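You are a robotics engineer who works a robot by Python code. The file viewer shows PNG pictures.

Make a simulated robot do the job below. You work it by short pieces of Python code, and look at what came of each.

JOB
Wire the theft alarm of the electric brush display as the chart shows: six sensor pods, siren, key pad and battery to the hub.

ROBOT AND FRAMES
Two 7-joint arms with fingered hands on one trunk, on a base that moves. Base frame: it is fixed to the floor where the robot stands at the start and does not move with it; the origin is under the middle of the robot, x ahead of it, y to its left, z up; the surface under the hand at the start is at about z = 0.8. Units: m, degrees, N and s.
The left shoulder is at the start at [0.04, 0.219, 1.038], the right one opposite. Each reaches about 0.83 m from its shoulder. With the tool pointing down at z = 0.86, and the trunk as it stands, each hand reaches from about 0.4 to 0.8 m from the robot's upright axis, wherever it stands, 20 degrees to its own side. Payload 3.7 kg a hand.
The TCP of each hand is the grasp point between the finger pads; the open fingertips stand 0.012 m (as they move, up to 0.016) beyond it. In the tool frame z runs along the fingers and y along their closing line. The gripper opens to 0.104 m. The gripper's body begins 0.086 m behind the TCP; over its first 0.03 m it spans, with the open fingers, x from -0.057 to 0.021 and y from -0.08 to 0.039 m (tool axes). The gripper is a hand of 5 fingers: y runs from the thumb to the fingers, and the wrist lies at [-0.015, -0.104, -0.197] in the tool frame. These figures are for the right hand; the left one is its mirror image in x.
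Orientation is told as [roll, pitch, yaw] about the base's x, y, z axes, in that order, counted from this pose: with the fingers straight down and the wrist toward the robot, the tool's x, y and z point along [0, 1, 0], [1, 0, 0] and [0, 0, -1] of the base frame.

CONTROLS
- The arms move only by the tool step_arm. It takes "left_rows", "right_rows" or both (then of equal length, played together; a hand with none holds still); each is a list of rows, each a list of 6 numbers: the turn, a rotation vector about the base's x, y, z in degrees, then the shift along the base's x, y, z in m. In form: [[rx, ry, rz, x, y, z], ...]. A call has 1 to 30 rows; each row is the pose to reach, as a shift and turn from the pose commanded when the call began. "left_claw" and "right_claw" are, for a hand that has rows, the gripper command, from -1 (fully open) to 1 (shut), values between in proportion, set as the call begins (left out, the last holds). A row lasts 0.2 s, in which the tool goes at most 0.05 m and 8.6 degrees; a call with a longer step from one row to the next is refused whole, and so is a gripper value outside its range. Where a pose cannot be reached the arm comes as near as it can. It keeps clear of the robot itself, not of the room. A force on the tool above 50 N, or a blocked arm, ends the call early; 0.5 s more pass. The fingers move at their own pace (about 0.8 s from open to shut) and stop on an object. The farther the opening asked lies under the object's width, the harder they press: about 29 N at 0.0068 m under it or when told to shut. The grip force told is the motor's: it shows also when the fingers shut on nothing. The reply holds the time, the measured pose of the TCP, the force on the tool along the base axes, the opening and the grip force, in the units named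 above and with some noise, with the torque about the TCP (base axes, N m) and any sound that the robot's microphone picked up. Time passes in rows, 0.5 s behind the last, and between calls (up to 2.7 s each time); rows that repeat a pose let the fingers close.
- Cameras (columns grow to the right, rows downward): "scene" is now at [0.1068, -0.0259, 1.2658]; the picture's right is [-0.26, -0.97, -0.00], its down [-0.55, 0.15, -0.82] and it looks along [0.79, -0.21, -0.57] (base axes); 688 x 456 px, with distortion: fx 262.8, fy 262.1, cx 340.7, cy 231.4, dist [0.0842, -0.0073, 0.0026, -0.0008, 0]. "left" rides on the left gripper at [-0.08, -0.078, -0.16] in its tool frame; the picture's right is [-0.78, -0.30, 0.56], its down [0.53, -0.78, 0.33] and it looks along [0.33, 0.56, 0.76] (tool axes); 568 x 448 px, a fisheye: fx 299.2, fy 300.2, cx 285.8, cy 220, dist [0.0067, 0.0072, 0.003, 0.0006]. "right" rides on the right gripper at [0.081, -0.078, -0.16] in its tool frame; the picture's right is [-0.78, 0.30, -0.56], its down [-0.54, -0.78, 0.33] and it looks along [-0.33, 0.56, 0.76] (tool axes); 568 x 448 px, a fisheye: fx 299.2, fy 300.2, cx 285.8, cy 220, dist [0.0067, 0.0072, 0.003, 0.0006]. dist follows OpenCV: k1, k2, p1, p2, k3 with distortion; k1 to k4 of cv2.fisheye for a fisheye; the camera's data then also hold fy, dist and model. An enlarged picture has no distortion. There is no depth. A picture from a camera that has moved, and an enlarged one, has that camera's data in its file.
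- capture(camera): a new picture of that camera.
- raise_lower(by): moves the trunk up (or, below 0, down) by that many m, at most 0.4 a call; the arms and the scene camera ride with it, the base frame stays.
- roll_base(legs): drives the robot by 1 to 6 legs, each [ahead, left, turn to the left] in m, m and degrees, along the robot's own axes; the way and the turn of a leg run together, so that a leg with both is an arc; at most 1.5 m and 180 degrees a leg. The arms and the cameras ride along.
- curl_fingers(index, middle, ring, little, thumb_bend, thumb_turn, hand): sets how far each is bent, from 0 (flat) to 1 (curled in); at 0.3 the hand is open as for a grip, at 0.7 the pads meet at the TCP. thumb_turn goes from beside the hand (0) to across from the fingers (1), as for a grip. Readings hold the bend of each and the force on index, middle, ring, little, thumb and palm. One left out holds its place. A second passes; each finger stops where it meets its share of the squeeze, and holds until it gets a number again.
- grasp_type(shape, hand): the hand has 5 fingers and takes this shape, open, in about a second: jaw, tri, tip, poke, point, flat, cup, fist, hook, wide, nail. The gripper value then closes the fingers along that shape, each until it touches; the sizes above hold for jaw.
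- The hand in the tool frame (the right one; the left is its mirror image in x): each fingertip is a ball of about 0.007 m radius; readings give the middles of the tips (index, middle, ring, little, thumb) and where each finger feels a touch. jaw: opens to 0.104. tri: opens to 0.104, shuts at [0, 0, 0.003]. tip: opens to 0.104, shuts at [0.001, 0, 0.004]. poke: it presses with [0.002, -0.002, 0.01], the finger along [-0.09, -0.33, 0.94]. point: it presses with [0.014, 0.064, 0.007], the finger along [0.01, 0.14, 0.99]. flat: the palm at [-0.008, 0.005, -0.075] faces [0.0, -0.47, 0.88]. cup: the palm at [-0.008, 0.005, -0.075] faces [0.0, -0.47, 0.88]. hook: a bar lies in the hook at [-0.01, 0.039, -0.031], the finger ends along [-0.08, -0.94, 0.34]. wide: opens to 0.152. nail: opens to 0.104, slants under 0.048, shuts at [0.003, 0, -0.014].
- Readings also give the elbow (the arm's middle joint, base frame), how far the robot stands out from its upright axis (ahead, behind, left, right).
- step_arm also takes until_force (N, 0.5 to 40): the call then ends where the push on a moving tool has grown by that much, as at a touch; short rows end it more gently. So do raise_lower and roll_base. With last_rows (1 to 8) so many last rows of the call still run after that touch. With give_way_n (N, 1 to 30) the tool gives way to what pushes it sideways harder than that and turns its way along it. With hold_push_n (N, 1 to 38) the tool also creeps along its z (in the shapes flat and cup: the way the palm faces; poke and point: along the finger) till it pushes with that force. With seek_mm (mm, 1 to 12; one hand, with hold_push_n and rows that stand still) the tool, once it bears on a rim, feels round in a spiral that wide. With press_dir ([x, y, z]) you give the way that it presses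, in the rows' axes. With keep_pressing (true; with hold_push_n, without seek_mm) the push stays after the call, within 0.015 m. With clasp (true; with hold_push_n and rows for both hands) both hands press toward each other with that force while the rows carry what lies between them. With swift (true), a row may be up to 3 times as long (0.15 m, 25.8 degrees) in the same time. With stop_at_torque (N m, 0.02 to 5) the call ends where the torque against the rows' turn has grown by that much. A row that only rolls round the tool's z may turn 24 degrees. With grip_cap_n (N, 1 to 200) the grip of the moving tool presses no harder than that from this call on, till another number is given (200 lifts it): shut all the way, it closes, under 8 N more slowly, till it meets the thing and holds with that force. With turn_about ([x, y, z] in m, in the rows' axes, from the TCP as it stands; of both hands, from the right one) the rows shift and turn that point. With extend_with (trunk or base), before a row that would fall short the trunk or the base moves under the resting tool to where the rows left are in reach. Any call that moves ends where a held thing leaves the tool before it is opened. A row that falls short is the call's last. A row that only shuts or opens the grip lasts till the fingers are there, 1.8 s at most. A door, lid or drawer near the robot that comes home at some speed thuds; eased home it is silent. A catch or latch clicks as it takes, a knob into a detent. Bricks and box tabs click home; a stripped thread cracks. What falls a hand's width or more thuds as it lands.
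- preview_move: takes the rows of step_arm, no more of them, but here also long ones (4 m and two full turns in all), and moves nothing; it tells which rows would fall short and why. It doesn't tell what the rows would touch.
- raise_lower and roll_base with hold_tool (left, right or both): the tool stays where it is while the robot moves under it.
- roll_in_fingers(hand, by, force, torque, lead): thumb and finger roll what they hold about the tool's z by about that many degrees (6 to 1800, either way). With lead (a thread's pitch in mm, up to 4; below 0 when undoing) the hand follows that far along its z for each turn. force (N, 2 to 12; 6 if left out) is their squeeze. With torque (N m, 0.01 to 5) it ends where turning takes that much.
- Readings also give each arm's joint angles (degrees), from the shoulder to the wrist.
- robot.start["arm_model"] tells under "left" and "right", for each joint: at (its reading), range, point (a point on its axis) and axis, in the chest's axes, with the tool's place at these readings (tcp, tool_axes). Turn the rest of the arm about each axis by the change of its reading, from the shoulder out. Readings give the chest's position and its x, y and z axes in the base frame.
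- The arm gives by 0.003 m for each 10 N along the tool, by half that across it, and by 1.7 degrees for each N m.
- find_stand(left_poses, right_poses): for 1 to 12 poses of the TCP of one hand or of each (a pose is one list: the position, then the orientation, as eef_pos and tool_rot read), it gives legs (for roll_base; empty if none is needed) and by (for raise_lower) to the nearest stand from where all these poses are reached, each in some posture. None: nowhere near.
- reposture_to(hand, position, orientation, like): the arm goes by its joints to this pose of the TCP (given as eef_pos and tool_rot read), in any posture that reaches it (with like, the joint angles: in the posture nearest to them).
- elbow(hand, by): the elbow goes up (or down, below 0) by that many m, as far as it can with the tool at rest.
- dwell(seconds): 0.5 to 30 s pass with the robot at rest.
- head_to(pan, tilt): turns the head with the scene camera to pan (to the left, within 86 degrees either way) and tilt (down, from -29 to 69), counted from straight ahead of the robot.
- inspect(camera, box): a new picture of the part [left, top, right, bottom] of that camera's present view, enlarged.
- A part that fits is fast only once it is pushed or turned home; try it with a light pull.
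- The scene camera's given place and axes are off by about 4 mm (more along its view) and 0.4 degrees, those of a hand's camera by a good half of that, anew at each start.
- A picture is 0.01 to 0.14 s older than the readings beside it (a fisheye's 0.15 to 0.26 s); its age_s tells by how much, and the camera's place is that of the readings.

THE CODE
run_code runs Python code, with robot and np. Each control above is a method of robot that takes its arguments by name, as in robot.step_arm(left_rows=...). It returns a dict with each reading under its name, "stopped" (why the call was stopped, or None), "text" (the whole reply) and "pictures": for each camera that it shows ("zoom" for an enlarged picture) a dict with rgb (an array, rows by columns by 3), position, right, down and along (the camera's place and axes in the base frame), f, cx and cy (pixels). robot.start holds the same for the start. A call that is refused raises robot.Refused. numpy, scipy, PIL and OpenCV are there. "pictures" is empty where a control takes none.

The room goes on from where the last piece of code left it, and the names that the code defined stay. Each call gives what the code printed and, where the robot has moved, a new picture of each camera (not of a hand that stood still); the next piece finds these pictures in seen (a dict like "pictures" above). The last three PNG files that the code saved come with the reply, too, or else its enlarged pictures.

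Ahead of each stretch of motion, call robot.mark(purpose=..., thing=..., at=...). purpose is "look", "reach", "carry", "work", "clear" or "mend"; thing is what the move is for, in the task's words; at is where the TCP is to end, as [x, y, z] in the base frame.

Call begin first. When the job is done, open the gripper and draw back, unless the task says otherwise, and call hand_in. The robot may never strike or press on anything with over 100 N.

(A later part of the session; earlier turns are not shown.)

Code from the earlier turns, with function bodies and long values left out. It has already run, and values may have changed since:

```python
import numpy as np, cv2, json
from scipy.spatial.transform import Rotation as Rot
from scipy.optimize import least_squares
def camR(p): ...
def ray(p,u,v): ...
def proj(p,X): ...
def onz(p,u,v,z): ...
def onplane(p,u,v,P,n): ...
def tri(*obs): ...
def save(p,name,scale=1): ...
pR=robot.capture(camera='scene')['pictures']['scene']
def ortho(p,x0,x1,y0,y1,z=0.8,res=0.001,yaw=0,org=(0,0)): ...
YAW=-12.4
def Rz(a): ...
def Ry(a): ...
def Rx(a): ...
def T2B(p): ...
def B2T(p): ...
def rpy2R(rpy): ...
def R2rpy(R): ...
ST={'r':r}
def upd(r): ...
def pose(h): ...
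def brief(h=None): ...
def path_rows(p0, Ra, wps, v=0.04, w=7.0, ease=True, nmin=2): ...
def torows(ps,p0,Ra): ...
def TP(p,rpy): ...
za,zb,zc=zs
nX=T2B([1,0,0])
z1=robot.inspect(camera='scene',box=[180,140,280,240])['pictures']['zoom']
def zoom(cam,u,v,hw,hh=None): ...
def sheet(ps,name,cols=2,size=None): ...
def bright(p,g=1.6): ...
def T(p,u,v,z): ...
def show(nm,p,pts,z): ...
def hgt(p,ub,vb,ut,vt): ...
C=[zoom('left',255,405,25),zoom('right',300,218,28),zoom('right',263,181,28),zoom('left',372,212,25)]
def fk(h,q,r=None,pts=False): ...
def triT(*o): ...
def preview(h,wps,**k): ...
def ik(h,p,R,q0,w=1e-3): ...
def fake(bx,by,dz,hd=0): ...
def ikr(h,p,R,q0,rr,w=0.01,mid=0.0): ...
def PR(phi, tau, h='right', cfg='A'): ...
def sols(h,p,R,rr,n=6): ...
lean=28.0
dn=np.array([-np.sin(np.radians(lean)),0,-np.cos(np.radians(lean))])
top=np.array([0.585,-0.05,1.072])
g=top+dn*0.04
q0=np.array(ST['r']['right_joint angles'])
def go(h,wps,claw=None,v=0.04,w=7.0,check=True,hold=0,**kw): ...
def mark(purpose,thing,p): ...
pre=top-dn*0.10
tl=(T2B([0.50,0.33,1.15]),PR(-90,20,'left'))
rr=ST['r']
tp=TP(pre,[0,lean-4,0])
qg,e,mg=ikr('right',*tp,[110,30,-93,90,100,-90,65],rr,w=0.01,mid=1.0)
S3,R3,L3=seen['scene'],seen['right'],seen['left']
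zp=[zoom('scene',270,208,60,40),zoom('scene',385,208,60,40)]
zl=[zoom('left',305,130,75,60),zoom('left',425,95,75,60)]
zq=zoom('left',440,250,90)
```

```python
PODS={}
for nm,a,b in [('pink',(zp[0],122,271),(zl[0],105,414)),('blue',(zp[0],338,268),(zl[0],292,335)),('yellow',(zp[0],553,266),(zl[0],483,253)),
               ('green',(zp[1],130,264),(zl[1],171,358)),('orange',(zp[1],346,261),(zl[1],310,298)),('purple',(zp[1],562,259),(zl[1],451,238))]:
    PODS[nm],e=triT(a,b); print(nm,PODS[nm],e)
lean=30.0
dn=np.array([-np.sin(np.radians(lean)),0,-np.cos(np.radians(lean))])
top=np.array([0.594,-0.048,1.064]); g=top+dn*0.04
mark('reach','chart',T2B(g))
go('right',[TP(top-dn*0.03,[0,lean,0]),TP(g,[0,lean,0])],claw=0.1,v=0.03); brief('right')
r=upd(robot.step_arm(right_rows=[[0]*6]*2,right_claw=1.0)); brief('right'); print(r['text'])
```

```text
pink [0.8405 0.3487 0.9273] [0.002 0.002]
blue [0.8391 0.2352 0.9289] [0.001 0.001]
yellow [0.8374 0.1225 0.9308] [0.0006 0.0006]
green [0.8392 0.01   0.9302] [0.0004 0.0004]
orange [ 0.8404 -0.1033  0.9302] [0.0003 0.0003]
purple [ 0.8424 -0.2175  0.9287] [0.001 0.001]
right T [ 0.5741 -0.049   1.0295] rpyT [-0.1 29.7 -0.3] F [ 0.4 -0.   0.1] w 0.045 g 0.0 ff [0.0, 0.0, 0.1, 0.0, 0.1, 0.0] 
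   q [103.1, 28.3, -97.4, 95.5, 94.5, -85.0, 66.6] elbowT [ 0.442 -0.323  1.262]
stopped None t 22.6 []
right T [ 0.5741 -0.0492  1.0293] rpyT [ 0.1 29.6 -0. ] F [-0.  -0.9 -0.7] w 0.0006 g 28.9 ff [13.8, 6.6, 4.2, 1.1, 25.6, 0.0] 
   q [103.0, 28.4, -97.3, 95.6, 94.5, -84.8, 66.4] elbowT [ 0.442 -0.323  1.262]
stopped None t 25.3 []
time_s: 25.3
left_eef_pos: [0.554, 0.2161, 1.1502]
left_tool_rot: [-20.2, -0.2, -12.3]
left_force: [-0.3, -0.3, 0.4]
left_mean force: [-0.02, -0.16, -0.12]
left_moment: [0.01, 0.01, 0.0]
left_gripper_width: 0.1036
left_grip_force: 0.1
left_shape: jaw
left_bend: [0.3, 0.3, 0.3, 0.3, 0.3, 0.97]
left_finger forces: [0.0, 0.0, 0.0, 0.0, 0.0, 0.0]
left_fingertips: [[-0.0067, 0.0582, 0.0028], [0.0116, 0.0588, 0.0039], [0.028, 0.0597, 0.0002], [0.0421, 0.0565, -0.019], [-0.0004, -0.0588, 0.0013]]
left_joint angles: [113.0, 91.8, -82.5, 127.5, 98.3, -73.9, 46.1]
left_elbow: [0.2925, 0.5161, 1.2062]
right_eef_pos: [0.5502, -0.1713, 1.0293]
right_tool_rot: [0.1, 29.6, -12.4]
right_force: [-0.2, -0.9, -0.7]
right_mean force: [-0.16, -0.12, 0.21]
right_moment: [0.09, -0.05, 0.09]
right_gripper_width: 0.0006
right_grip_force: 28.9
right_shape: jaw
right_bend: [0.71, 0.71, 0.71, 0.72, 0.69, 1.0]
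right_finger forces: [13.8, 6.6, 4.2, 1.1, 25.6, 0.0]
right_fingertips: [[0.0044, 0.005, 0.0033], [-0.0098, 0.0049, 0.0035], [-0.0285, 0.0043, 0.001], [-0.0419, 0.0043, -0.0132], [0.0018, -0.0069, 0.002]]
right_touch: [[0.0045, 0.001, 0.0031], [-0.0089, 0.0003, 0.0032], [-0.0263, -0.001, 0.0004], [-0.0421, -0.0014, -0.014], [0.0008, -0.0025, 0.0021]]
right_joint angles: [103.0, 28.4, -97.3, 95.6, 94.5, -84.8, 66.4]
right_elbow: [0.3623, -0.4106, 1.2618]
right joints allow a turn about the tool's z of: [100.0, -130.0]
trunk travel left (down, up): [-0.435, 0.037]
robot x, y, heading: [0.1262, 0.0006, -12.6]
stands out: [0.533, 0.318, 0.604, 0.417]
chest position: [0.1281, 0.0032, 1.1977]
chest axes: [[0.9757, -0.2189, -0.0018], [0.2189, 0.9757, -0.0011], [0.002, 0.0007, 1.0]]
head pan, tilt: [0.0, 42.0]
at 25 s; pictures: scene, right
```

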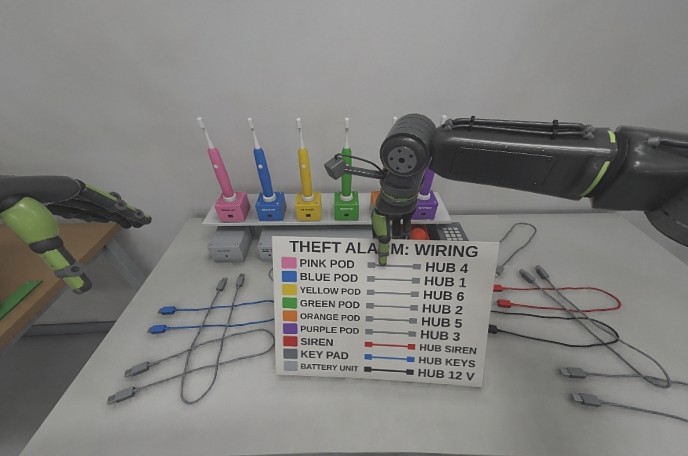

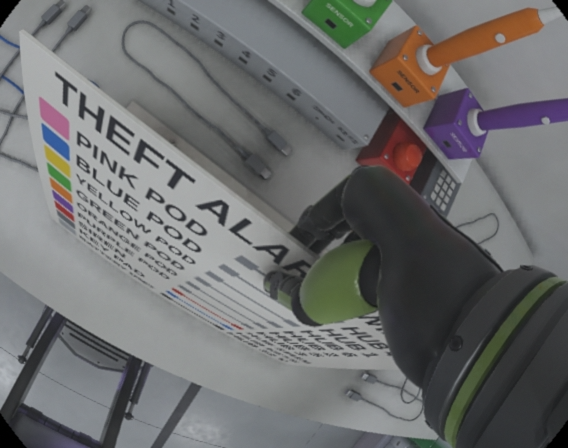

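```python
CH_grip=pose('right')
p0,Ra=pose('right')
mark('carry','chart',p0+[0,0,0.06])
r=go('right',[(p0+T2B([-0.01,0,0.06]),Ra)],v=0.012,until_force=14,hold=2); brief('right'); print(r['right_moment'],r.get('right_mean force'))
robot.capture(camera='left'); z=zoom('left',470,260,95); save(z,'a1.png')
```

```text
right T [ 0.5654 -0.0491  1.0896] rpyT [-0.2 29.9 -0.3] F [-0.3  0.5 -2.7] w 0.0 g 28.9 ff [17.2, 5.9, 1.9, 0.0, 23.9, 0.1] 
   q [108.1, 28.4, -93.0, 94.7, 99.7, -91.5, 66.0] elbowT [ 0.436 -0.324  1.289]
stopped None t 28.3 []
[0.01, -0.04, 0.01] [-0.13, -0.39, -2.6]
at 28 s; pictures: scene, right, a1.png
```

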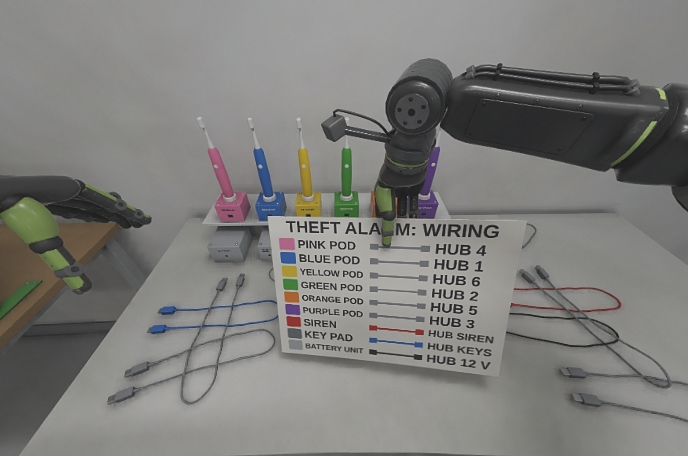

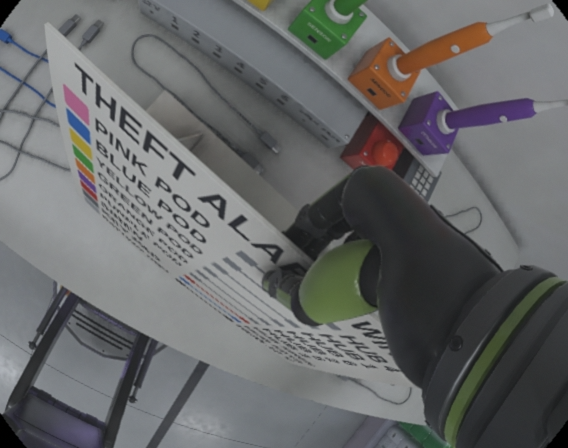

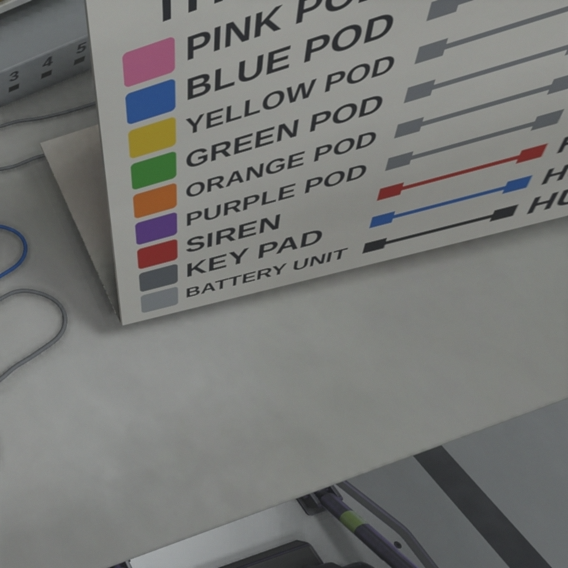

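```python
S4,R4=seen['scene'],seen['right']
CW,CH_,CD=0.42,0.303,0.19
def chart_pts():
    s30,c30=0.5,np.cos(np.radians(30))
    return dict(BL=[0,CW/2,0],BR=[0,-CW/2,0],TL=[CH_*s30,CW/2,CH_*c30],TR=[CH_*s30,-CW/2,CH_*c30],FL=[CD,CW/2,0],FR=[CD,-CW/2,0])
def fit_rigid(model,obs,x0):
    def f(x):
        R=Rz(YAW)@Rot.from_euler('xyz',x[3:],degrees=True).as_matrix(); t=T2B(x[:3])
        out=[]
        for p,k,u,v in obs:
            o,d=ray(p,u,v); X=R@np.array(model[k])+t
            out+=list(np.cross(X-o,d)*1000)
        return np.array(out)
    s_=least_squares(f,x0); return s_.x,np.abs(s_.fun).max()
x,e=fit_rigid(chart_pts(),[(S4,'TL',268,216),(S4,'TR',527,220),(S4,'BL',280,352),(S4,'BR',499,376),(R4,'TL',45,23),(R4,'FL',165,90),(z,'BL',122,324),(z,'FL',41,144)],[0.45,-0.05,0.85,0,0,0])
print(x,e)
Rc=Rot.from_euler('xyz',x[3:],degrees=True).as_matrix()
for k,v in chart_pts().items(): print(k,Rc@v+x[:3])
pc,Rh=pose('right')
CH_inhand=(Rh.T@(T2B(x[:3])-pc),Rh.T@Rz(YAW)@Rc)
```

```text
[ 0.457  -0.0518  0.8538 -4.7068 -6.6151 -7.3988] 5.885601031212384
BL [0.486  0.1555 0.8367]
BR [ 0.4281 -0.2591  0.8709]
TL [0.6081 0.1613 1.1139]
TR [ 0.5502 -0.2533  1.1482]
FL [0.6731 0.1311 0.8586]
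FR [ 0.6153 -0.2834  0.8928]
at 28 s; pictures: none, as the robot has not moved
```

```python
for nm,(u,v) in dict(pallet=(868,440),pallet2=(1030,505),bin=(745,272),leg=(648,400)).items(): print(nm,T(pR,u/1.5,v/1.5,0.0))
print('RF loop',T(pR,647/1.5,303/1.5,0.802),'RM loop',T(pR,588/1.5,306/1.5,0.802),'red loop',T(pR,545/1.5,270/1.5,0.802))
def hand_for_chart(org,rpy):
    Rc=Rz(YAW)@Rot.from_euler('xyz',rpy,degrees=True).as_matrix(); Rh=Rc@CH_inhand[1].T
    return T2B(org)-Rh@CH_inhand[0],Rh
tgt=hand_for_chart([0.66,-0.765,0.80],[0,-3,-90]); print(B2T(tgt[0]),R2rpy(Rz(-YAW)@tgt[1]))
for Yb in (-0.45,-0.5):
    print(ikr('right',*tgt,ST['r']['right_joint angles'],fake(0.123,Yb,0.16),mid=1))
    print(ikr('right',tgt[0]+[0,0,0.06],tgt[1],ST['r']['right_joint angles'],fake(0.123,Yb,0.16),mid=1))
```

```text
pallet [-0.1039 -1.6742  0.    ]
pallet2 [-0.478  -1.7407  0.    ]
bin [ 0.7308 -2.6132  0.    ]
leg [ 0.5318 -1.2544  0.    ]
RF loop [ 0.3951 -0.7205  0.802 ] RM loop [ 0.4697 -0.6248  0.802 ] red loop [ 0.6315 -0.6682  0.802 ]
[ 0.6584 -0.8868  1.0292] [  5.8785  32.7488 -79.3431]
(array([ 99.9957,  60.1694, -96.2949,  68.4509,  89.7003, -89.1561,  90.7393]), np.float64(0.002687387865386613), np.float64(24.843896924029494))
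(array([108.204 ,  57.9477, -98.4129,  64.9785,  91.7902, -95.4685,  89.0105]), np.float64(0.0039013552594493054), np.float64(18.531478709913983))
(array([100.7239,  58.6096, -97.1174,  75.8854,  90.1541, -89.1499,  99.6803]), np.float64(0.002941472328579916), np.float64(24.8501455388556))
(array([108.9719,  56.5566, -99.1694,  72.6391,  93.2524, -95.1956,  98.0178]), np.float64(0.0038191430895008626), np.float64(18.804383945723842))
at 28 s; pictures: none, as the robot has not moved
```

```python
def baseT():
    x=ST['r']['robot x, y, heading']; b=B2T([x[0],x[1],0]); return b[0],b[1],x[2]-YAW
def drive(X,Y,hd=0.0,**kw):
    bx,by,bh=baseT(); d=Rz(-bh)@np.array([X-bx,Y-by,0])
    r=upd(robot.roll_base(legs=[[float(d[0]),float(d[1]),float(hd-bh)]],**kw)); print('base',np.round(baseT(),4),r['stopped']); return r
mark('carry','chart',tgt[0])
drive(0.123,-0.42)
go('right',[(tgt[0]+[0,0,0.05],tgt[1])],v=0.035,w=6); brief('right')
upd(robot.head_to(pan=-30,tilt=42))
```

```text
base [ 0.124  -0.4197  0.    ] None
right T [ 0.6577 -0.8895  1.0781] rpyT [  5.4  32.6 -79.5] F [ 0.2 -0.1 -3.5] w 0.0 g 29.4 ff [16.8, 6.7, 2.7, 0.0, 25.2, 0.0] 
   q [106.4, 58.7, -97.5, 61.2, 90.4, -94.7, 84.2] elbowT [ 0.335 -0.903  1.248]
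stopped None t 35.6 []
at 37 s; pictures: scene, right, left
```

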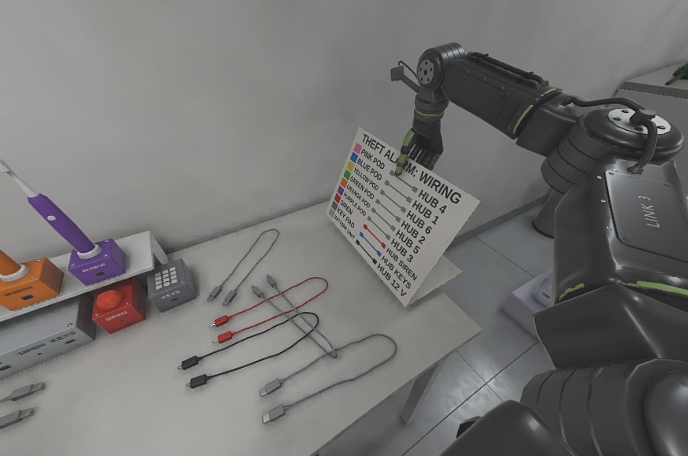

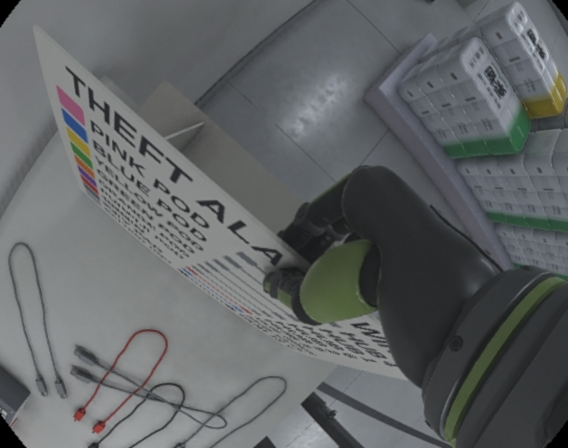

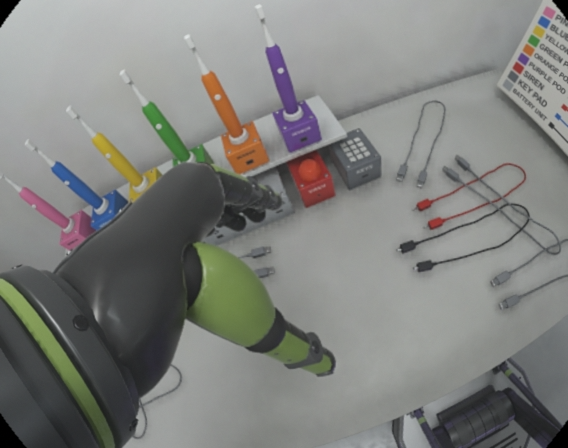

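```python
S5,R5,L5=seen['scene'],seen['right'],seen['left']
x,e=fit_rigid(chart_pts(),[(S5,'TL',360,127),(S5,'TR',480,203),(S5,'BL',328,214),(S5,'BR',405,307),(S5,'FR',461,272),(R5,'TL',34,25),(R5,'FL',163,80),(L5,'BL',497,84)],[0.66,-0.765,0.85,0,0,-90])
print(x,e)
Rc=Rot.from_euler('xyz',x[3:],degrees=True).as_matrix()
for k,v in chart_pts().items(): print(k,Rc@v+x[:3])
print('table corner',T(S5,481,329,0.8),'edge',T(S5,444,293,0.8),'RF loop',T(S5,396,345,0.802),T(S5,385,335,0.802))
```

```text
[  0.665   -0.7864   0.8377   2.2467  -6.4551 -89.1604] 8.884448378283949
BL [ 0.8748 -0.7824  0.8459]
BR [ 0.4552 -0.7904  0.8295]
TL [ 0.8663 -0.9036  1.1235]
TR [ 0.4467 -0.9116  1.1071]
FL [ 0.8776 -0.9712  0.8672]
FR [ 0.458  -0.9792  0.8509]
table corner [ 0.332  -0.9254  0.8   ] edge [ 0.4477 -0.9267  0.8   ] RF loop [ 0.3999 -0.7203  0.802 ] [ 0.4313 -0.7127  0.802 ]
at 37 s; pictures: none, as the robot has not moved
```

```python
pc,Rh=pose('right')
CH_inhand=(Rh.T@(T2B(x[:3])-pc),Rh.T@Rz(YAW)@Rc)
w1=hand_for_chart([0.665,-0.76,0.815],[0,-6,-89.5]); w2=hand_for_chart([0.665,-0.76,0.801],[0,-5,-89.5]); w3=hand_for_chart([0.665,-0.76,0.793],[0,0,-89.5])
mark('carry','chart',w3[0])
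r=go('right',[w1,w2,w3],v=0.008,w=2,until_force=5); brief('right')
r=upd(robot.dwell(seconds=0.5)); print(r['right_mean force'])
```

```text
right T [ 0.666  -0.879   1.0296] rpyT [  4.2  37.9 -80.5] F [ 0.3  0.2 -1. ] w 0.0 g 29.5 ff [16.6, 7.2, 2.2, 0.0, 25.3, 0.0] 
   q [100.6, 56.6, -98.7, 56.1, 96.1, -90.0, 82.2] elbowT [ 0.347 -0.897  1.232]
stopped stopped in row 11 (right hand): the force on the tool changed by as much as was asked; the commanded pose now lies on the row's line, as far along as the tool got t 40.6 []
[0.24, 0.07, -1.14]
at 41 s; pictures: scene, right
```

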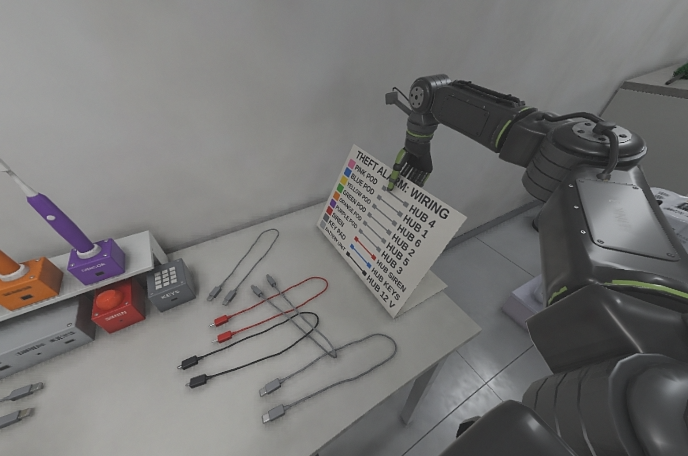

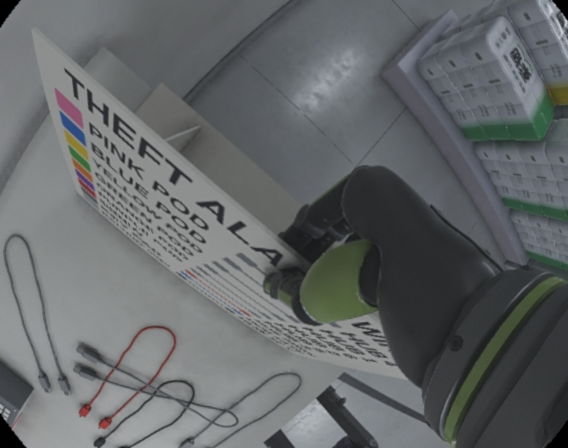

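```python
CH_park=pose('right')
p0,Ra=pose('right')
up=T2B([0,-0.5,0.866])
mark('clear','chart',p0+up*0.08)
upd(robot.step_arm(right_rows=[[0]*6],right_claw=0.1))
go('right',[(p0+up*0.07,Ra),(p0+T2B([-0.03,0.04,0.11]),Rz(15)@Ra),(p0+T2B([-0.06,0.2,0.08]),Rz(YAW-40)@rpy2R([0,15,0]))],v=0.04); brief('right')
r=upd(robot.grasp_type(shape='tip',hand='right')); print(r['right_fingertips'],r['right_bend'],r['right_gripper_width'])
```

```text
right T [ 0.604  -0.6791  1.109 ] rpyT [  0.   15.1 -40.3] F [ 0.5  0.2 -0.7] w 0.0467 g 0.1 ff [0.0, 0.0, 0.1, 0.0, 0.1, 0.1] 
   q [113.7, 50.8, -97.5, 102.7, 84.7, -97.5, 89.2] elbowT [ 0.36  -0.874  1.285]
stopped None t 45.2 []
[[0.0002, 0.0583, 0.0019], [-0.0088, -0.003, -0.0437], [-0.0245, -0.0079, -0.0502], [-0.0352, -0.0088, -0.0587], [-0.0004, -0.0597, 0.0026]] [0.31, 0.91, 0.92, 0.94, 0.33, 0.98] 0.0926
at 46 s; pictures: scene, right
```

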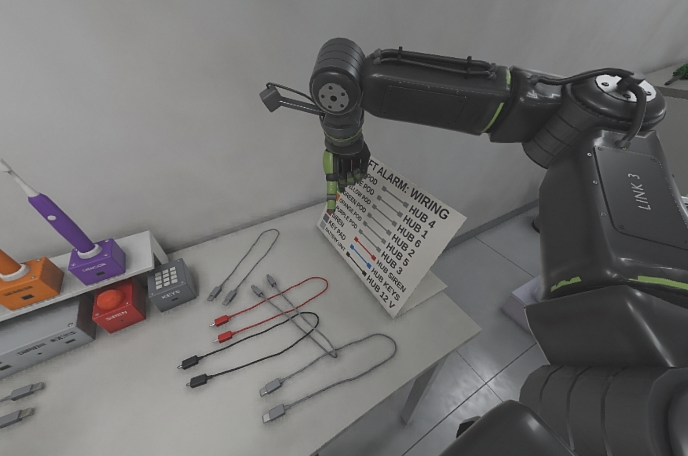

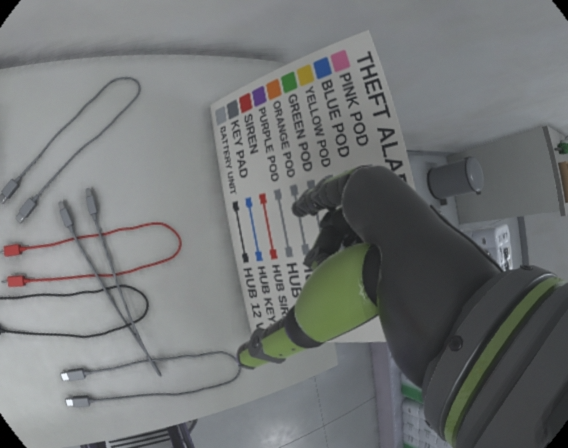

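```python
S6p,R6=seen['scene'],seen['right']
a=zoom('scene',345,170,75,50); b=zoom('scene',235,300,45,30); c=zoom('scene',210,355,54,36); d=zoom('scene',130,310,75,50)
sheet([bright(a),bright(b),bright(c),bright(d)],'a1.png')
zS_red=c; zS_units=d; zS_RB=b
for dz in (0.0,0.08,0.16):
  for bx in (0.123,0.16):
    out=[]
    for dy in (0.05,0.15,0.25):
        rr=fake(bx,dy,dz)
        q,e,mg=ikr('right',T2B([0.765,0,0.828]),PR(0,30),[60,0,-50,45,0,-90,130],rr,w=0.002,mid=1)
        q2,e2,mg2=ikr('right',T2B([0.827,0,0.93]),PR(0,30),[60,0,-50,45,0,-90,130],rr,w=0.002,mid=1)
        print(dz,bx,dy,q.round(0),round(e,1),round(mg),'|',q2.round(0),round(e2,1),round(mg2))
```

```text
0.0 0.123 0.05 [  83.   -3.  -88.   54.   40. -105.  152.] 0.0 9 | [ 95. -22. -83.   8.  39. -90. 128.] 4.2 0
0.0 0.123 0.15 [  52.   -7.  -24.   70.  -32. -108.  108.] 0.0 6 | [  83.   -0.  -54.   44.   10. -104.  122.] 0.0 10
0.0 0.123 0.25 [  50.    6.  -21.   78.  -24. -106.  103.] 0.0 8 | [  71.    1.  -19.   55.  -23. -102.  100.] 0.0 12
0.0 0.16 0.05 [  90.    1.  -99.   67.   54. -106.  163.] 0.0 8 | [  97.   -8.  -93.   41.   53. -103.  143.] 0.0 11
0.0 0.16 0.15 [  45.  -11.  -20.   82.  -41. -110.  101.] 0.0 4 | [  68.   -8.  -24.   61.  -27. -112.  105.] 0.0 2
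0.0 0.16 0.25 [  41.   -4.   -9.   89.  -40. -105.   91.] 0.0 9 | [  64.    0.  -15.   70.  -29. -108.   94.] 0.0 6
0.08 0.123 0.05 [  64.   -8.  -62.   47.    4. -102.  142.] 0.0 12 | [ 87. -22. -82.   9.  34. -86. 133.] 3.1 0
0.08 0.123 0.15 [  51.    2.  -42.   65.  -14. -103.  126.] 0.0 11 | [  75.    1.  -57.   45.    9. -100.  128.] 0.0 14
0.08 0.123 0.25 [ 42.   3. -18.  74. -29. -95. 107.] 0.0 19 | [ 64.   5. -28.  56. -15. -98. 109.] 0.0 16
0.08 0.16 0.05 [  53.   -8.  -51.   62.  -11. -110.  136.] 0.0 4 | [  85.   -8.  -84.   42.   36. -102.  144.] 0.0 12
0.08 0.16 0.15 [  39.   -6.  -26.   77.  -35. -104.  113.] 0.0 10 | [  60.   -5.  -29.   62.  -23. -107.  113.] 0.0 7
0.08 0.16 0.25 [  36.    5.  -19.   85.  -29. -100.  106.] 0.0 14 | [  57.    7.  -25.   71.  -18. -105.  106.] 0.0 9
0.16 0.123 0.05 [ 59. -14. -63.  32.   0. -89. 146.] 0.0 8 | [ 78. -22. -72.   8.  20. -79. 137.] 8.5 0
0.16 0.123 0.15 [ 47.  -1. -42.  55. -17. -92. 132.] 0.0 21 | [ 68.  -2. -55.  39.   3. -91. 131.] 0.0 20
0.16 0.123 0.25 [ 40.   8. -29.  64. -21. -88. 121.] 0.0 26 | [ 58.   6. -32.  51. -14. -90. 116.] 0.0 24
0.16 0.16 0.05 [ 49. -10. -52.  51. -14. -99. 141.] 0.0 12 | [ 72. -11. -70.  36.  15. -97. 142.] 0.0 11
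0.16 0.16 0.15 [ 41.   3. -43.  68. -18. -99. 131.] 0.0 15 | [  56.   -1.  -40.   58.  -14. -101.  124.] 0.0 13
0.16 0.16 0.25 [ 34.  10. -29.  77. -21. -93. 120.] 0.0 21 | [ 49.   6. -24.  67. -22. -96. 110.] 0.0 18
at 46 s; pictures: a1.png
```

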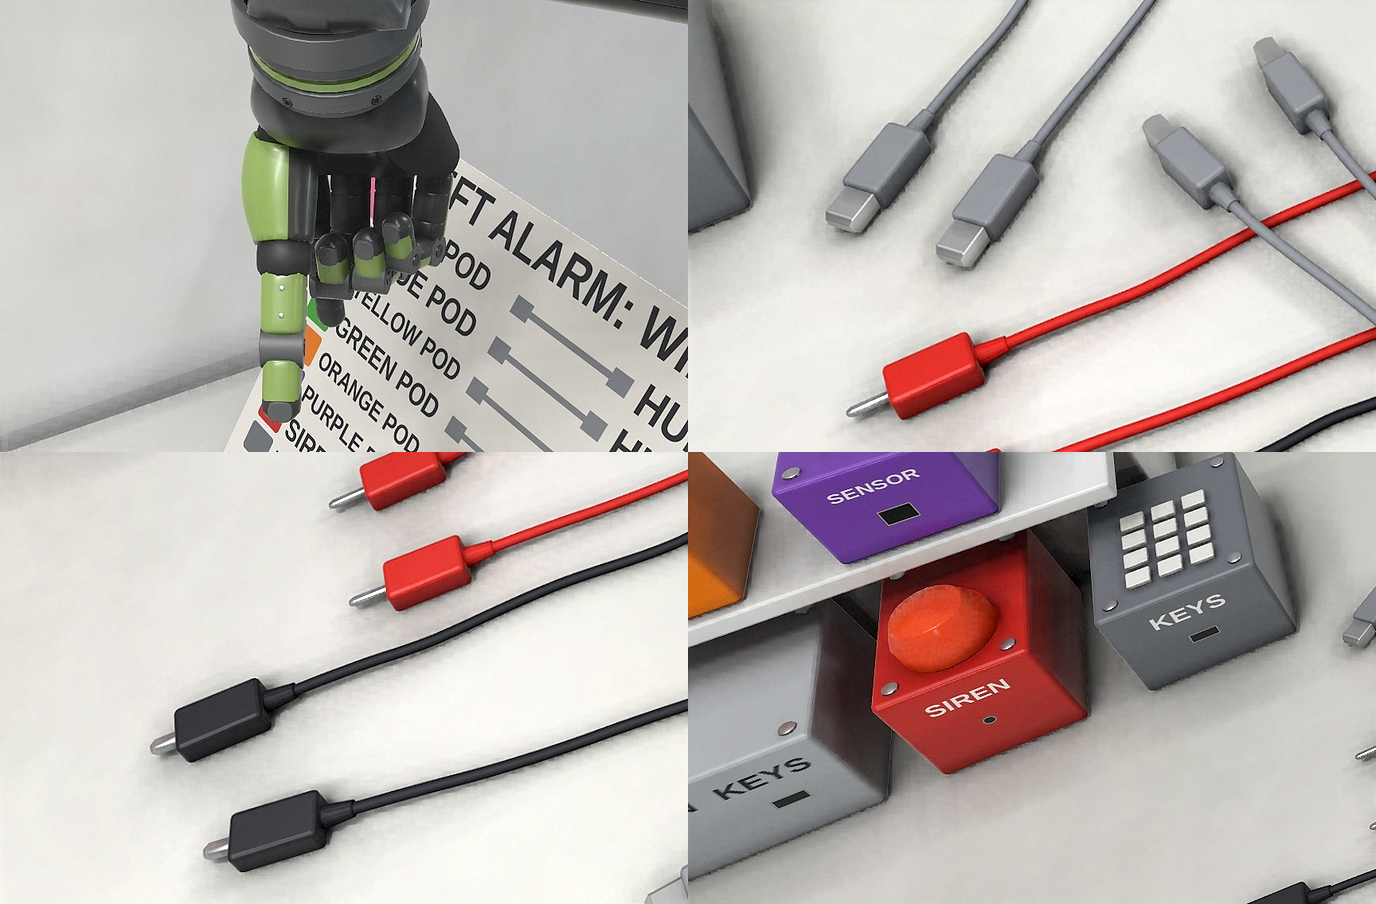

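```python
pc,Rh=pose('right')
def intool(p,u,v,y):
    X=onplane(p,u,v,pc+Rh[:,1]*y,Rh[:,1]); return Rh.T@(X-pc)
print('thumb',intool(a,281,420,-0.0597),'index',intool(a,331,325,0.0583))
for y in (0.0,0.012,0.025):
    print(y,[intool(a,u,v,y).round(3) for u,v in [(330,298),(372,293),(408,278),(440,262)]])
zl1=zoom('left',425,235,45); zl2=zoom('left',330,178,55); zl3=zoom('left',412,178,25)
zr1=zoom('right',25,235,25,60)
sheet([bright(zl1),bright(zl2),bright(zl3),bright(zr1)],'a1.png')
```

```text
thumb [-0.0011 -0.0597  0.0088] index [-0.0019  0.0583  0.0068]
0.0 [array([-0.009, -0.   , -0.025]), array([-0.028, -0.   , -0.029]), array([-0.043,  0.   , -0.037]), array([-0.055, -0.   , -0.046])]
0.012 [array([-0.008,  0.012, -0.021]), array([-0.026,  0.012, -0.026]), array([-0.042,  0.012, -0.034]), array([-0.055,  0.012, -0.042])]
0.025 [array([-0.006,  0.025, -0.017]), array([-0.025,  0.025, -0.022]), array([-0.04 ,  0.025, -0.03 ]), array([-0.054,  0.025, -0.039])]
at 46 s; pictures: a1.png
```

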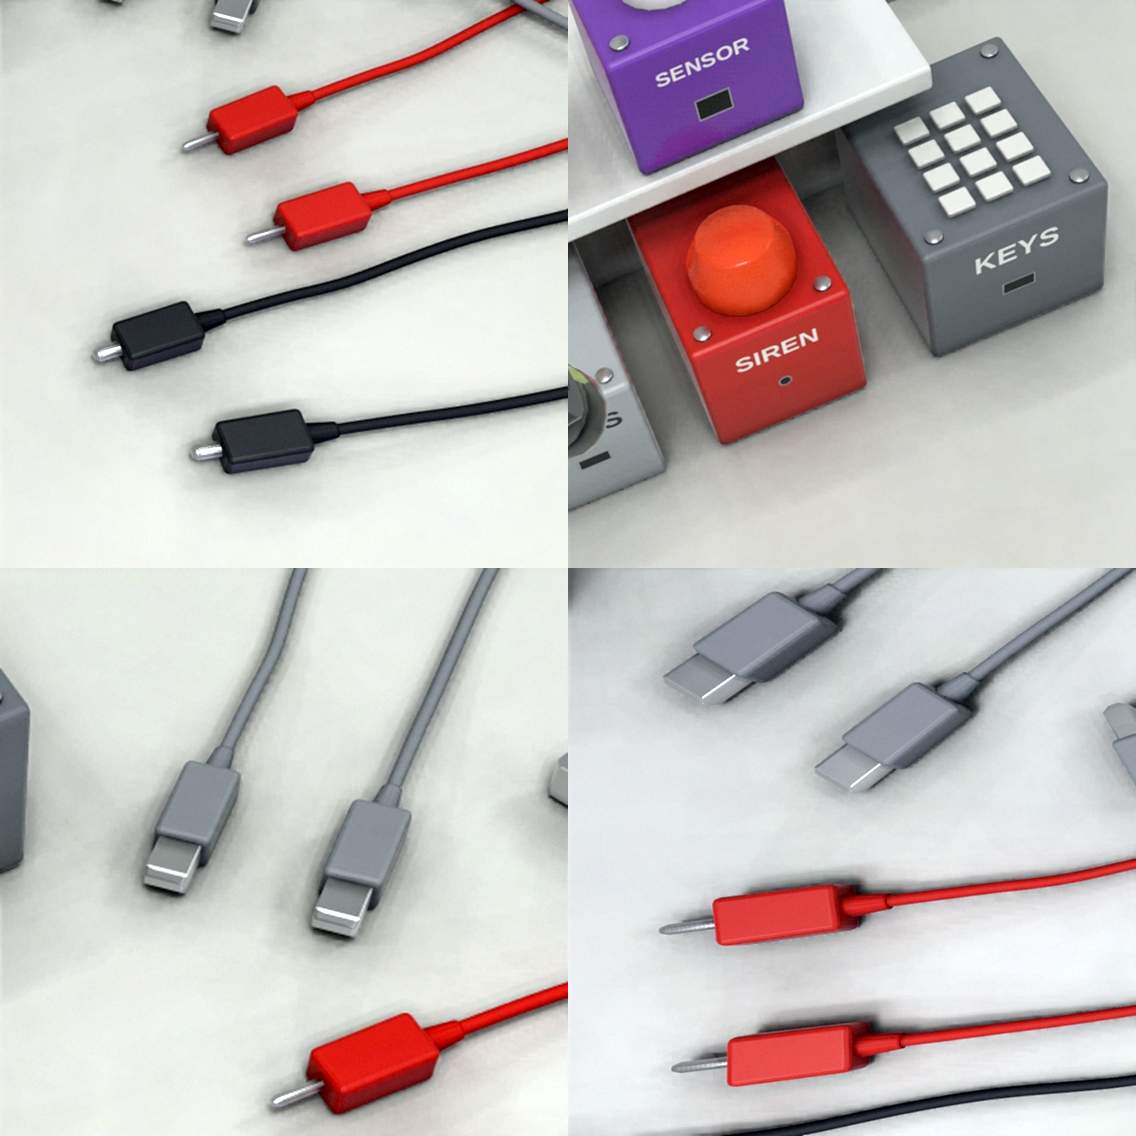

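```python
t1,e1=triT((b,159,412),(zl1,183,150),(zr1,91,362)); b1,e2=triT((b,320,344),(zl1,313,97),(zr1,322,334)); print(t1,e1,b1,e2,np.linalg.norm(t1-b1))
t2,e1=triT((c,349,152),(zl1,247,241),(zr1,103,500)); b2,e2=triT((c,494,93),(zl1,389,196),(zr1,336,474)); print(t2,e1,b2,e2,np.linalg.norm(t2-b2))
print('siren',triT((d,302,268),(zl2,217,381)),'keys',triT((d,517,182),(zl2,451,283)),'purple',triT((d,210,62),(zl2,146,104)),'hubkeys',triT((d,103,347),(zl2,27,460)))
print('siren base',triT((d,258,322),(zl2,155,444)),triT((d,399,263),(zl2,298,386)))
def rbox(cx,L,W,H,r,n=3):
    P=[]
    dirs=[np.array([np.cos(a)*np.cos(e),np.sin(a)*np.cos(e),np.sin(e)]) for a in np.linspace(0,np.pi/2,n) for e in np.linspace(0,np.pi/2,n)]
    for sx in(-1,1):
        for sy in(-1,1):
            for sz in(-1,1):
                sg=np.array([sx,sy,sz]); 
                for d_ in dirs: P.append(np.array([cx,0,0])+sg*(np.array([L/2-r,W/2-r,H/2-r])+r*d_))
    return np.array(P)
def ring(x,r,n=20): 
    a=np.linspace(0,2*np.pi,n,endpoint=False); return np.stack([np.full(n,x),r*np.cos(a),r*np.sin(a)],1)
DIM=dict(red=dict(L=.027,W=.016,H=.011,tl=.014,tr=.00175),black=dict(L=.027,W=.016,H=.011,tl=.010,tr=.00275),
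         grey=dict(L=.028,W=.016,H=.012,tl=.014,tw=.0117,th=.008),blue=dict(L=.027,W=.018,H=.011,tl=.010,tw=.014,th=.0045))
def parts(kind,D=None):
    D=D or DIM[kind]; L=D['L']; x0=L/2; x1=x0+D['tl']
    body=rbox(0,L,D['W'],D['H'],0.0013)
    if 'tr' in D:
        r=D['tr']; tip=np.vstack([ring(x0,r),ring(x1-r*1.2,r),ring(x1-r*0.4,r*0.7),ring(x1,r*0.3)])
    else:
        w,h=D['tw']/2,D['th']/2; ch=D.get('ch',0.0012); cl=D.get('cl',0.0025)
        tip=np.array([[x,sy*(w-k),sz*(h-k)] for x,k in((x0,0),(x1-cl,0),(x1,ch)) for sy in(-1,1) for sz in(-1,1)])
    boot=np.vstack([ring(-x0,0.0034),ring(-x0-0.011,0.0026)])
    return [body,tip,boot]
def hull2(uv): return cv2.convexHull(uv.astype('float32'),returnPoints=False).ravel()
def overlay(p,kind,P,R,extra=(),scale=1,br=True,D=None):
    im=(bright(p) if br else np.asarray(p['rgb']).astype('uint8')).copy()
    if scale!=1: im=cv2.resize(im,None,fx=scale,fy=scale,interpolation=cv2.INTER_CUBIC)
    sc=lambda uv:((np.atleast_2d(uv)+0.5)*scale-0.5)
    if kind:
        for pt in parts(kind,D):
            uv=proj(p,pt@R.T+P); cv2.polylines(im,[(sc(uv[hull2(uv)])*16).astype('int32')],True,(0,255,0),1,cv2.LINE_AA,4)
    for X,col in extra:
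        uv=sc(proj(p,X))
        if len(uv)==1: cv2.drawMarker(im,tuple(int(round(t)) for t in uv[0]),col,cv2.MARKER_CROSS,9,1)
        else: cv2.polylines(im,[(uv*16).astype('int32')],True,col,1,cv2.LINE_AA,4)
    return im
def flatpose(kind,tipT,bootT):
    D=DIM[kind]; d=(tipT-bootT)[:2]; phi=np.degrees(np.arctan2(d[1],d[0])); d/=np.linalg.norm(d)
    c_=((tipT[:2]-d*(D['L']/2+D['tl']))+(bootT[:2]+d*(D['L']/2+0.011)))/2
    return np.r_[c_,0.8+D['H']/2],phi
c1,ph1=flatpose('red',t1,b1); print(c1,ph1)
sheet([overlay(q,'red',T2B(c1),Rz(YAW+ph1)) for q in (b,zl1,zr1)],'a1.png',cols=3)
```

```text
[ 0.672  -0.355   0.7992] [0.0017 0.0018 0.0009] [ 0.671  -0.4076  0.7996] [0.0021 0.0025 0.001 ] 0.052696336380455205
[ 0.627  -0.3541  0.7992] [0.0021 0.0022 0.0008] [ 0.6222 -0.4068  0.8   ] [0.0018 0.0024 0.0011] 0.052981467110916884
siren (array([ 0.7816, -0.1923,  0.8179]), array([0.0026, 0.0026])) keys (array([ 0.7808, -0.2997,  0.8197]), array([0.0023, 0.0023])) purple (array([ 0.8334, -0.2027,  0.9317]), array([0.0029, 0.0029])) hubkeys (array([ 0.7823, -0.1031,  0.8168]), array([0.0028, 0.0028]))
siren base (array([ 0.7841, -0.1578,  0.7879]), array([0.0028, 0.0028])) (array([ 0.7836, -0.227 ,  0.789 ]), array([0.0019, 0.0019]))
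[ 0.6715 -0.3828  0.8055] 88.91726501796919
at 46 s; pictures: none, as the robot has not moved
```

```python
from scipy import ndimage as ndi
SOCK={'V12':[.779,.252,.825],'h1':[.779,.2015,.825],'h2':[.779,.159,.825],'h3':[.779,.1163,.825],'h4':[.779,.0738,.825],'h5':[.779,.0311,.825],'h6':[.779,-.0111,.825],'hS':[.779,-.0606,.825],'hK':[.779,-.107,.825],
      'sirU':[.779,-.196,.825],'keyU':[.779,-.30,.825],'batU':[.779,.375,.825]}
for k,v in PODS.items(): SOCK[k]=list(v)
SOCK={k:np.array(v) for k,v in SOCK.items()}
def rectify(p,C,hw=0.014,hh=0.012,res=0.0001):
    ys=np.arange(hw,-hw,-res); zs_=np.arange(hh,-hh,-res); Z,Y=np.meshgrid(zs_,ys,indexing='ij')
    P=np.stack([np.full_like(Y,C[0]),C[1]+Y,C[2]+Z],-1).reshape(-1,3)@Rz(YAW).T
    uv=proj(p,P).reshape(Y.shape+(2,)).astype('float32')
    return cv2.remap(np.asarray(p['rgb']).astype('uint8'),uv[...,0],uv[...,1],cv2.INTER_CUBIC),ys,zs_
def refine_sock(p,u,v,X,dbg=None):
    C=B2T(onplane(p,u,v,T2B([X,0,0]),nX))
    im,ys,zs_=rectify(p,C,0.011,0.009); g_=cv2.GaussianBlur(im.astype('float32').max(2),(0,0),1.5)
    cy,cx=len(zs_)//2,len(ys)//2
    lo=np.percentile(g_[cy-12:cy+12,cx-12:cx+12],20); hi=np.median(np.r_[g_[:,:15].ravel(),g_[:,-15:].ravel()])
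    lab,n=ndi.label(g_<(lo+hi)/2); 
    sub=lab[cy-12:cy+12,cx-12:cx+12]; k=np.bincount(sub[sub>0]).argmax(); m=ndi.binary_fill_holes(lab==k)
    yy,xx=np.nonzero(m); Pc=np.array([X,C[1]+np.interp(xx.mean(),np.arange(len(ys)),ys),C[2]+np.interp(yy.mean(),np.arange(len(zs_)),zs_)])
    if dbg is not None: dbg.append(im)
    return proj(p,T2B(Pc)),(xx.std()*np.sqrt(12)*0.1,yy.std()*np.sqrt(12)*0.1)
OBS=[]
def addobs(p,cam,stand,dct,refine=True,wt=1.0):
    for k,(u,v) in dct.items():
        if refine:
            (u2,v2),sz=refine_sock(p,u,v,SOCK[k][0]); 
            if np.hypot(u2-u,v2-v)>4: print('moved',k,u,v,u2,v2); continue
            u,v=u2,v2; print(k,np.round(sz,1),end='; ')
        OBS.append((p,cam,stand,k,u,v,wt))
    print()
addobs(za,'left',0,dict(V12=(81,404),h1=(122,383),h2=(158,364),h3=(197,344),h4=(238,323),h5=(282,301),h6=(328,278),hS=(385,248),hK=(443,218),yellow=(112,257),green=(229,186),orange=(368,101)))
addobs(zb,'left',0,dict(purple=(159,295),sirU=(181,413),keyU=(311,348),orange=(32,371),hK=(89,460),hS=(45,483)))
addobs(zc,'left',0,dict(V12=(189,264),h1=(264,226),h2=(332,192),h3=(403,155),h4=(479,116)))
addobs(z1,'scene',0,dict(pink=(321,191),batU=(295,377)))
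addobs(zp[0],'scene',1,dict(pink=(122,271),blue=(338,268),yellow=(553,266)))
addobs(zp[1],'scene',1,dict(green=(130,264),orange=(346,261),purple=(562,259)))
addobs(zl[0],'left',1,dict(pink=(105,414),blue=(292,335),yellow=(483,253),V12=(341,529),h1=(417,497),h2=(483,469),h3=(549,438)))
addobs(zl[1],'left',1,dict(yellow=(35,417),green=(171,358),orange=(310,298),purple=(451,238),h3=(82,547),h4=(129,530),h5=(176,510),h6=(224,490),hS=(278,468),hK=(331,446),sirU=(432,404)))
addobs(C[3],'left',1,dict(orange=(281,305)))
addobs(C[0],'left',1,dict(batU=(72,44)))
addobs(d,'scene',2,dict(sirU=(302,268),keyU=(517,182),purple=(210,62),hK=(103,347)))
addobs(zl2,'left',2,dict(sirU=(217,381),keyU=(451,283),purple=(146,104),hK=(27,460)))
addobs(R3,'right',1,dict(yellow=(198,64),green=(255,100),orange=(310,141)),refine=False,wt=0.3)
addobs(R4,'right',1,dict(green=(312,41),orange=(365,85),purple=(416,131)),refine=False,wt=0.3)
```

```text
V12 [5.8 5.5]; h1 [13.1  8.7]; h2 [13.2  8.8]; h3 [13.2  8.8]; h4 [13.2  8.8]; h5 [13.2  8.8]; h6 [13.2  8.8]; hS [3.9 3.7]; hK [13.3  5.4]; yellow [13.5  9.4]; green [13.2  8.8]; orange [13.6  9.4]; 
purple [13.1  8.7]; sirU [3.5 4.3]; keyU [12.9  5.8]; orange [13.5  9.3]; hK [13.3  5.3]; hS [4.  4.1]; 
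V12 [5.8 5.5]; h1 [13.2  9.1]; h2 [13.2  9.1]; h3 [13.2  9.1]; h4 [13.2  9.1]; 
pink [13.6  9.6]; batU [5.8 5.7]; 
pink [13.7  9.6]; blue [13.4  9.2]; yellow [13.7  9.7]; 
green [13.3  9.2]; orange [13.6  9.6]; purple [13.4  9.3]; 
pink [13.7  9.5]; blue [13.3  9.2]; yellow [13.7  9.6]; V12 [5.8 5.5]; h1 [13.1  8.8]; h2 [13.2  8.9]; h3 [13.1  9. ]; 
yellow [13.5  9.5]; green [13.   8.9]; orange [13.4  9.4]; purple [13.   8.9]; h3 [13.2  8.9]; h4 [13.1  8.9]; h5 [13.1  9. ]; h6 [13.1  9. ]; hS [3.9 3.7]; hK [13.2  5.6]; sirU [4.2 4.2]; 
orange [13.9  9.8]; 
batU [5.9 5.8]; 
sirU [4.1 3.8]; keyU [13.3  5.4]; purple [13.4  9.2]; hK [13.6  5.9]; 
sirU [3.9 3.7]; keyU [12.9  5.1]; purple [13.3  9.1]; hK [13.3  5.7];
at 46 s; pictures: none, as the robot has not moved
```

```python
CAMS=['scene','left','right']
CAL={k:np.zeros(6) for k in CAMS}
def corr(p,cam,x=None,extra=None):
    x=CAL[cam] if x is None else x
    Rc=camR(p); R2_=Rc@Rot.from_rotvec(np.radians(x[3:])).as_matrix(); pos=np.array(p['position'])+Rc@x[:3]*0.001
    if extra is not None:
        Re=Rot.from_rotvec(np.radians(extra[3:])).as_matrix(); R2_=Re@R2_; pos=pos+extra[:3]*0.001
    q=dict(p); q['position']=pos; q['right'],q['down'],q['along']=R2_.T; return q
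HUB=['V12','h1','h2','h3','h4','h5','h6','hS','hK']; UN=['sirU','keyU','batU']; PD=['pink','blue','yellow','green','orange','purple']
ALL=HUB+UN+PD
def BA(verbose=True):
    keys=sorted({(o[1],)+tuple(np.round(o[0]['position'],2)) for o in OBS}); ki={k:i for i,k in enumerate(keys)}
    stands=sorted({o[2] for o in OBS}); si={k:i for i,k in enumerate(stands)}
    n0=len(ALL)+5
    def unpack(x):
        S={}
        for i,k in enumerate(ALL):
            Y=x[i]; j=len(ALL)
            X=(x[j+1] if k in PD else x[j])+x[j+4]*Y; z_=x[j+3] if k in PD else x[j+2]
            S[k]=np.array([X,Y,z_])
        return S,x[n0:n0+18].reshape(3,6),x[n0+18:n0+18+6*len(keys)].reshape(-1,6),x[n0+18+6*len(keys):].reshape(-1,3)
    def f(x):
        S,cal,ex,st=unpack(x); out=[]; cache={}
        for p,cam,stand,k,u,v,wt in OBS:
            if id(p) not in cache:
                q=corr(p,cam,cal[CAMS.index(cam)],ex[ki[(cam,)+tuple(np.round(p['position'],2))]])
                cache[id(p)]=q
            q=cache[id(p)]; s_=st[si[stand]]
            Xs=S[k]+np.array([s_[0]*1e-3+np.radians(s_[2])*S[k][1],s_[1]*1e-3,0])
            out+=list((proj(q,T2B(Xs))-[u,v])*wt/0.5)
        out+=list((cal/np.array([[4,4,6,.4,.4,.4],[2.3,2.3,3.5,.25,.25,.25],[2.3,2.3,3.5,.25,.25,.25]])).ravel())
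        out+=list((ex/np.array([.4,.4,.4,.08,.08,.08])).ravel())+list((st/np.array([1.5,1.5,.15])).ravel())
        return np.array(out)
    x0=np.r_[[SOCK[k][1] for k in ALL],.779,.838,.825,.929,0,np.zeros(18+6*len(keys)+3*len(stands))]
    s_=least_squares(f,x0,x_scale='jac',loss='soft_l1',f_scale=2.0)
    S,cal,ex,st=unpack(s_.x)
    cov=np.linalg.inv(s_.jac.T@s_.jac); sd=np.sqrt(np.diag(cov))
    if verbose:
        print('rms',np.sqrt(np.mean(s_.fun[:2*len(OBS)]**2)),'max',np.abs(s_.fun[:2*len(OBS)]).max())
        print({k:round(float(v[1]),4) for k,v in S.items()}); print(s_.x[len(ALL):n0],sd[len(ALL):n0]); print(cal.round(2)); print(sd[n0:n0+18].reshape(3,6).round(2)); print(st.round(2)); print(np.abs(ex).max(0).round(2))
    return S,cal,st
S_,cal,st=BA()
```

```text
rms 0.6120992386923919 max 3.196921403566455
{'V12': 0.2465, 'h1': 0.1976, 'h2': 0.1555, 'h3': 0.1135, 'h4': 0.0715, 'h5': 0.0297, 'h6': -0.0123, 'hS': -0.0603, 'hK': -0.1064, 'sirU': -0.1933, 'keyU': -0.2982, 'batU': 0.3711, 'pink': 0.3467, 'blue': 0.2368, 'yellow': 0.1268, 'green': 0.0169, 'orange': -0.093, 'purple': -0.203}
[ 0.7746  0.8295  0.8295  0.9365 -0.0053] [0.0025 0.0025 0.0022 0.0023 0.003 ]
[[ 0.87 -1.35  9.27 -0.1  -0.57  0.25]
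 [ 0.34  0.53  3.52 -0.11  0.19 -0.2 ]
 [ 2.16  5.57 -7.67 -0.27  0.15  0.31]]
[[2.01 2.48 2.7  0.18 0.14 0.11]
 [1.69 1.76 2.52 0.14 0.11 0.13]
 [2.07 2.99 4.01 0.28 0.23 0.29]]
[[ 0.14  0.33 -0.01]
 [ 0.64 -0.12 -0.02]
 [-0.79 -0.21  0.02]]
[0.07 0.17 0.45 0.05 0.07 0.03]
at 46 s; pictures: none, as the robot has not moved
```

```python
for k in ALL: SOCK[k]=S_[k]
CAL['scene']=cal[0]*0.7; CAL['left']=cal[1]*0.7
TAU=40
PIN=np.array([0,0,0.004])
def grip_pose(h,cT,phi,tau=None,dz=0.0):
    R=PR(phi,TAU if tau is None else tau,h); return T2B(np.array(cT)+[0,0,dz])-R@PIN,R
hv=grip_pose('right',[c1[0],c1[1],0.807],ph1,dz=0.04)
mid=(T2B([0.65,-0.45,0.95]),PR(75,30))
mark('reach','red siren lead',grip_pose('right',[c1[0],c1[1],0.807],ph1)[0])
go('right',[mid,hv],claw=0.42); brief('right'); print(ST['r']['right_fingertips'])
```

```text
right T [ 0.6726 -0.3847  0.8499] rpyT [39.8  0.1 -1.4] F [ 0.4  0.2 -0.1] w 0.0291 g 0.0 ff [0.0, 0.1, 0.1, 0.0, 0.0, 0.1] 
   q [71.3, 26.2, -102.3, 88.4, 24.4, -29.8, 116.5] elbowT [ 0.439 -0.766  1.099]
stopped None t 49.9 []
[[0.0006, 0.0219, 0.0037], [-0.0088, -0.0036, -0.0472], [-0.0242, -0.0072, -0.0562], [-0.0356, -0.0086, -0.0619], [0.0002, -0.0224, 0.0032]]
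at 50 s; pictures: scene, right
```

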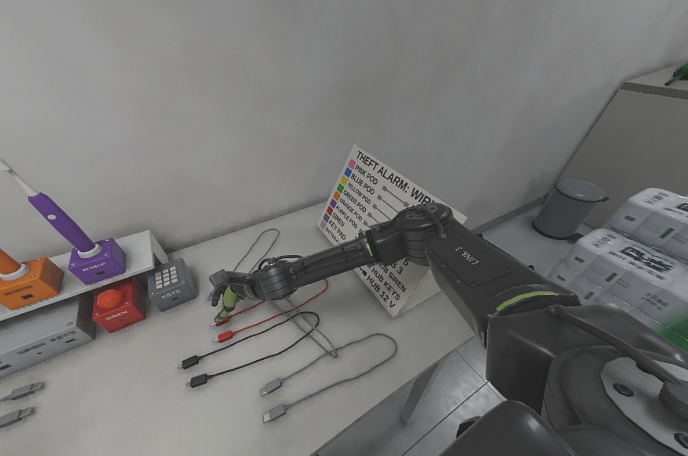

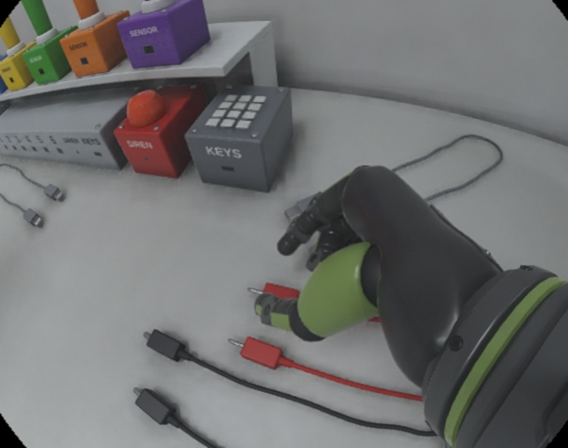

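```python
h1=zoom('right',265,310,62); h2=zoom('right',185,150,62); h3=zoom('right',60,140,58); h4=zoom('right',95,55,75,55)
sheet([bright(h1),bright(h2),bright(h3),bright(h4)],'a1.png')
```

```text
at 50 s; pictures: a1.png
```

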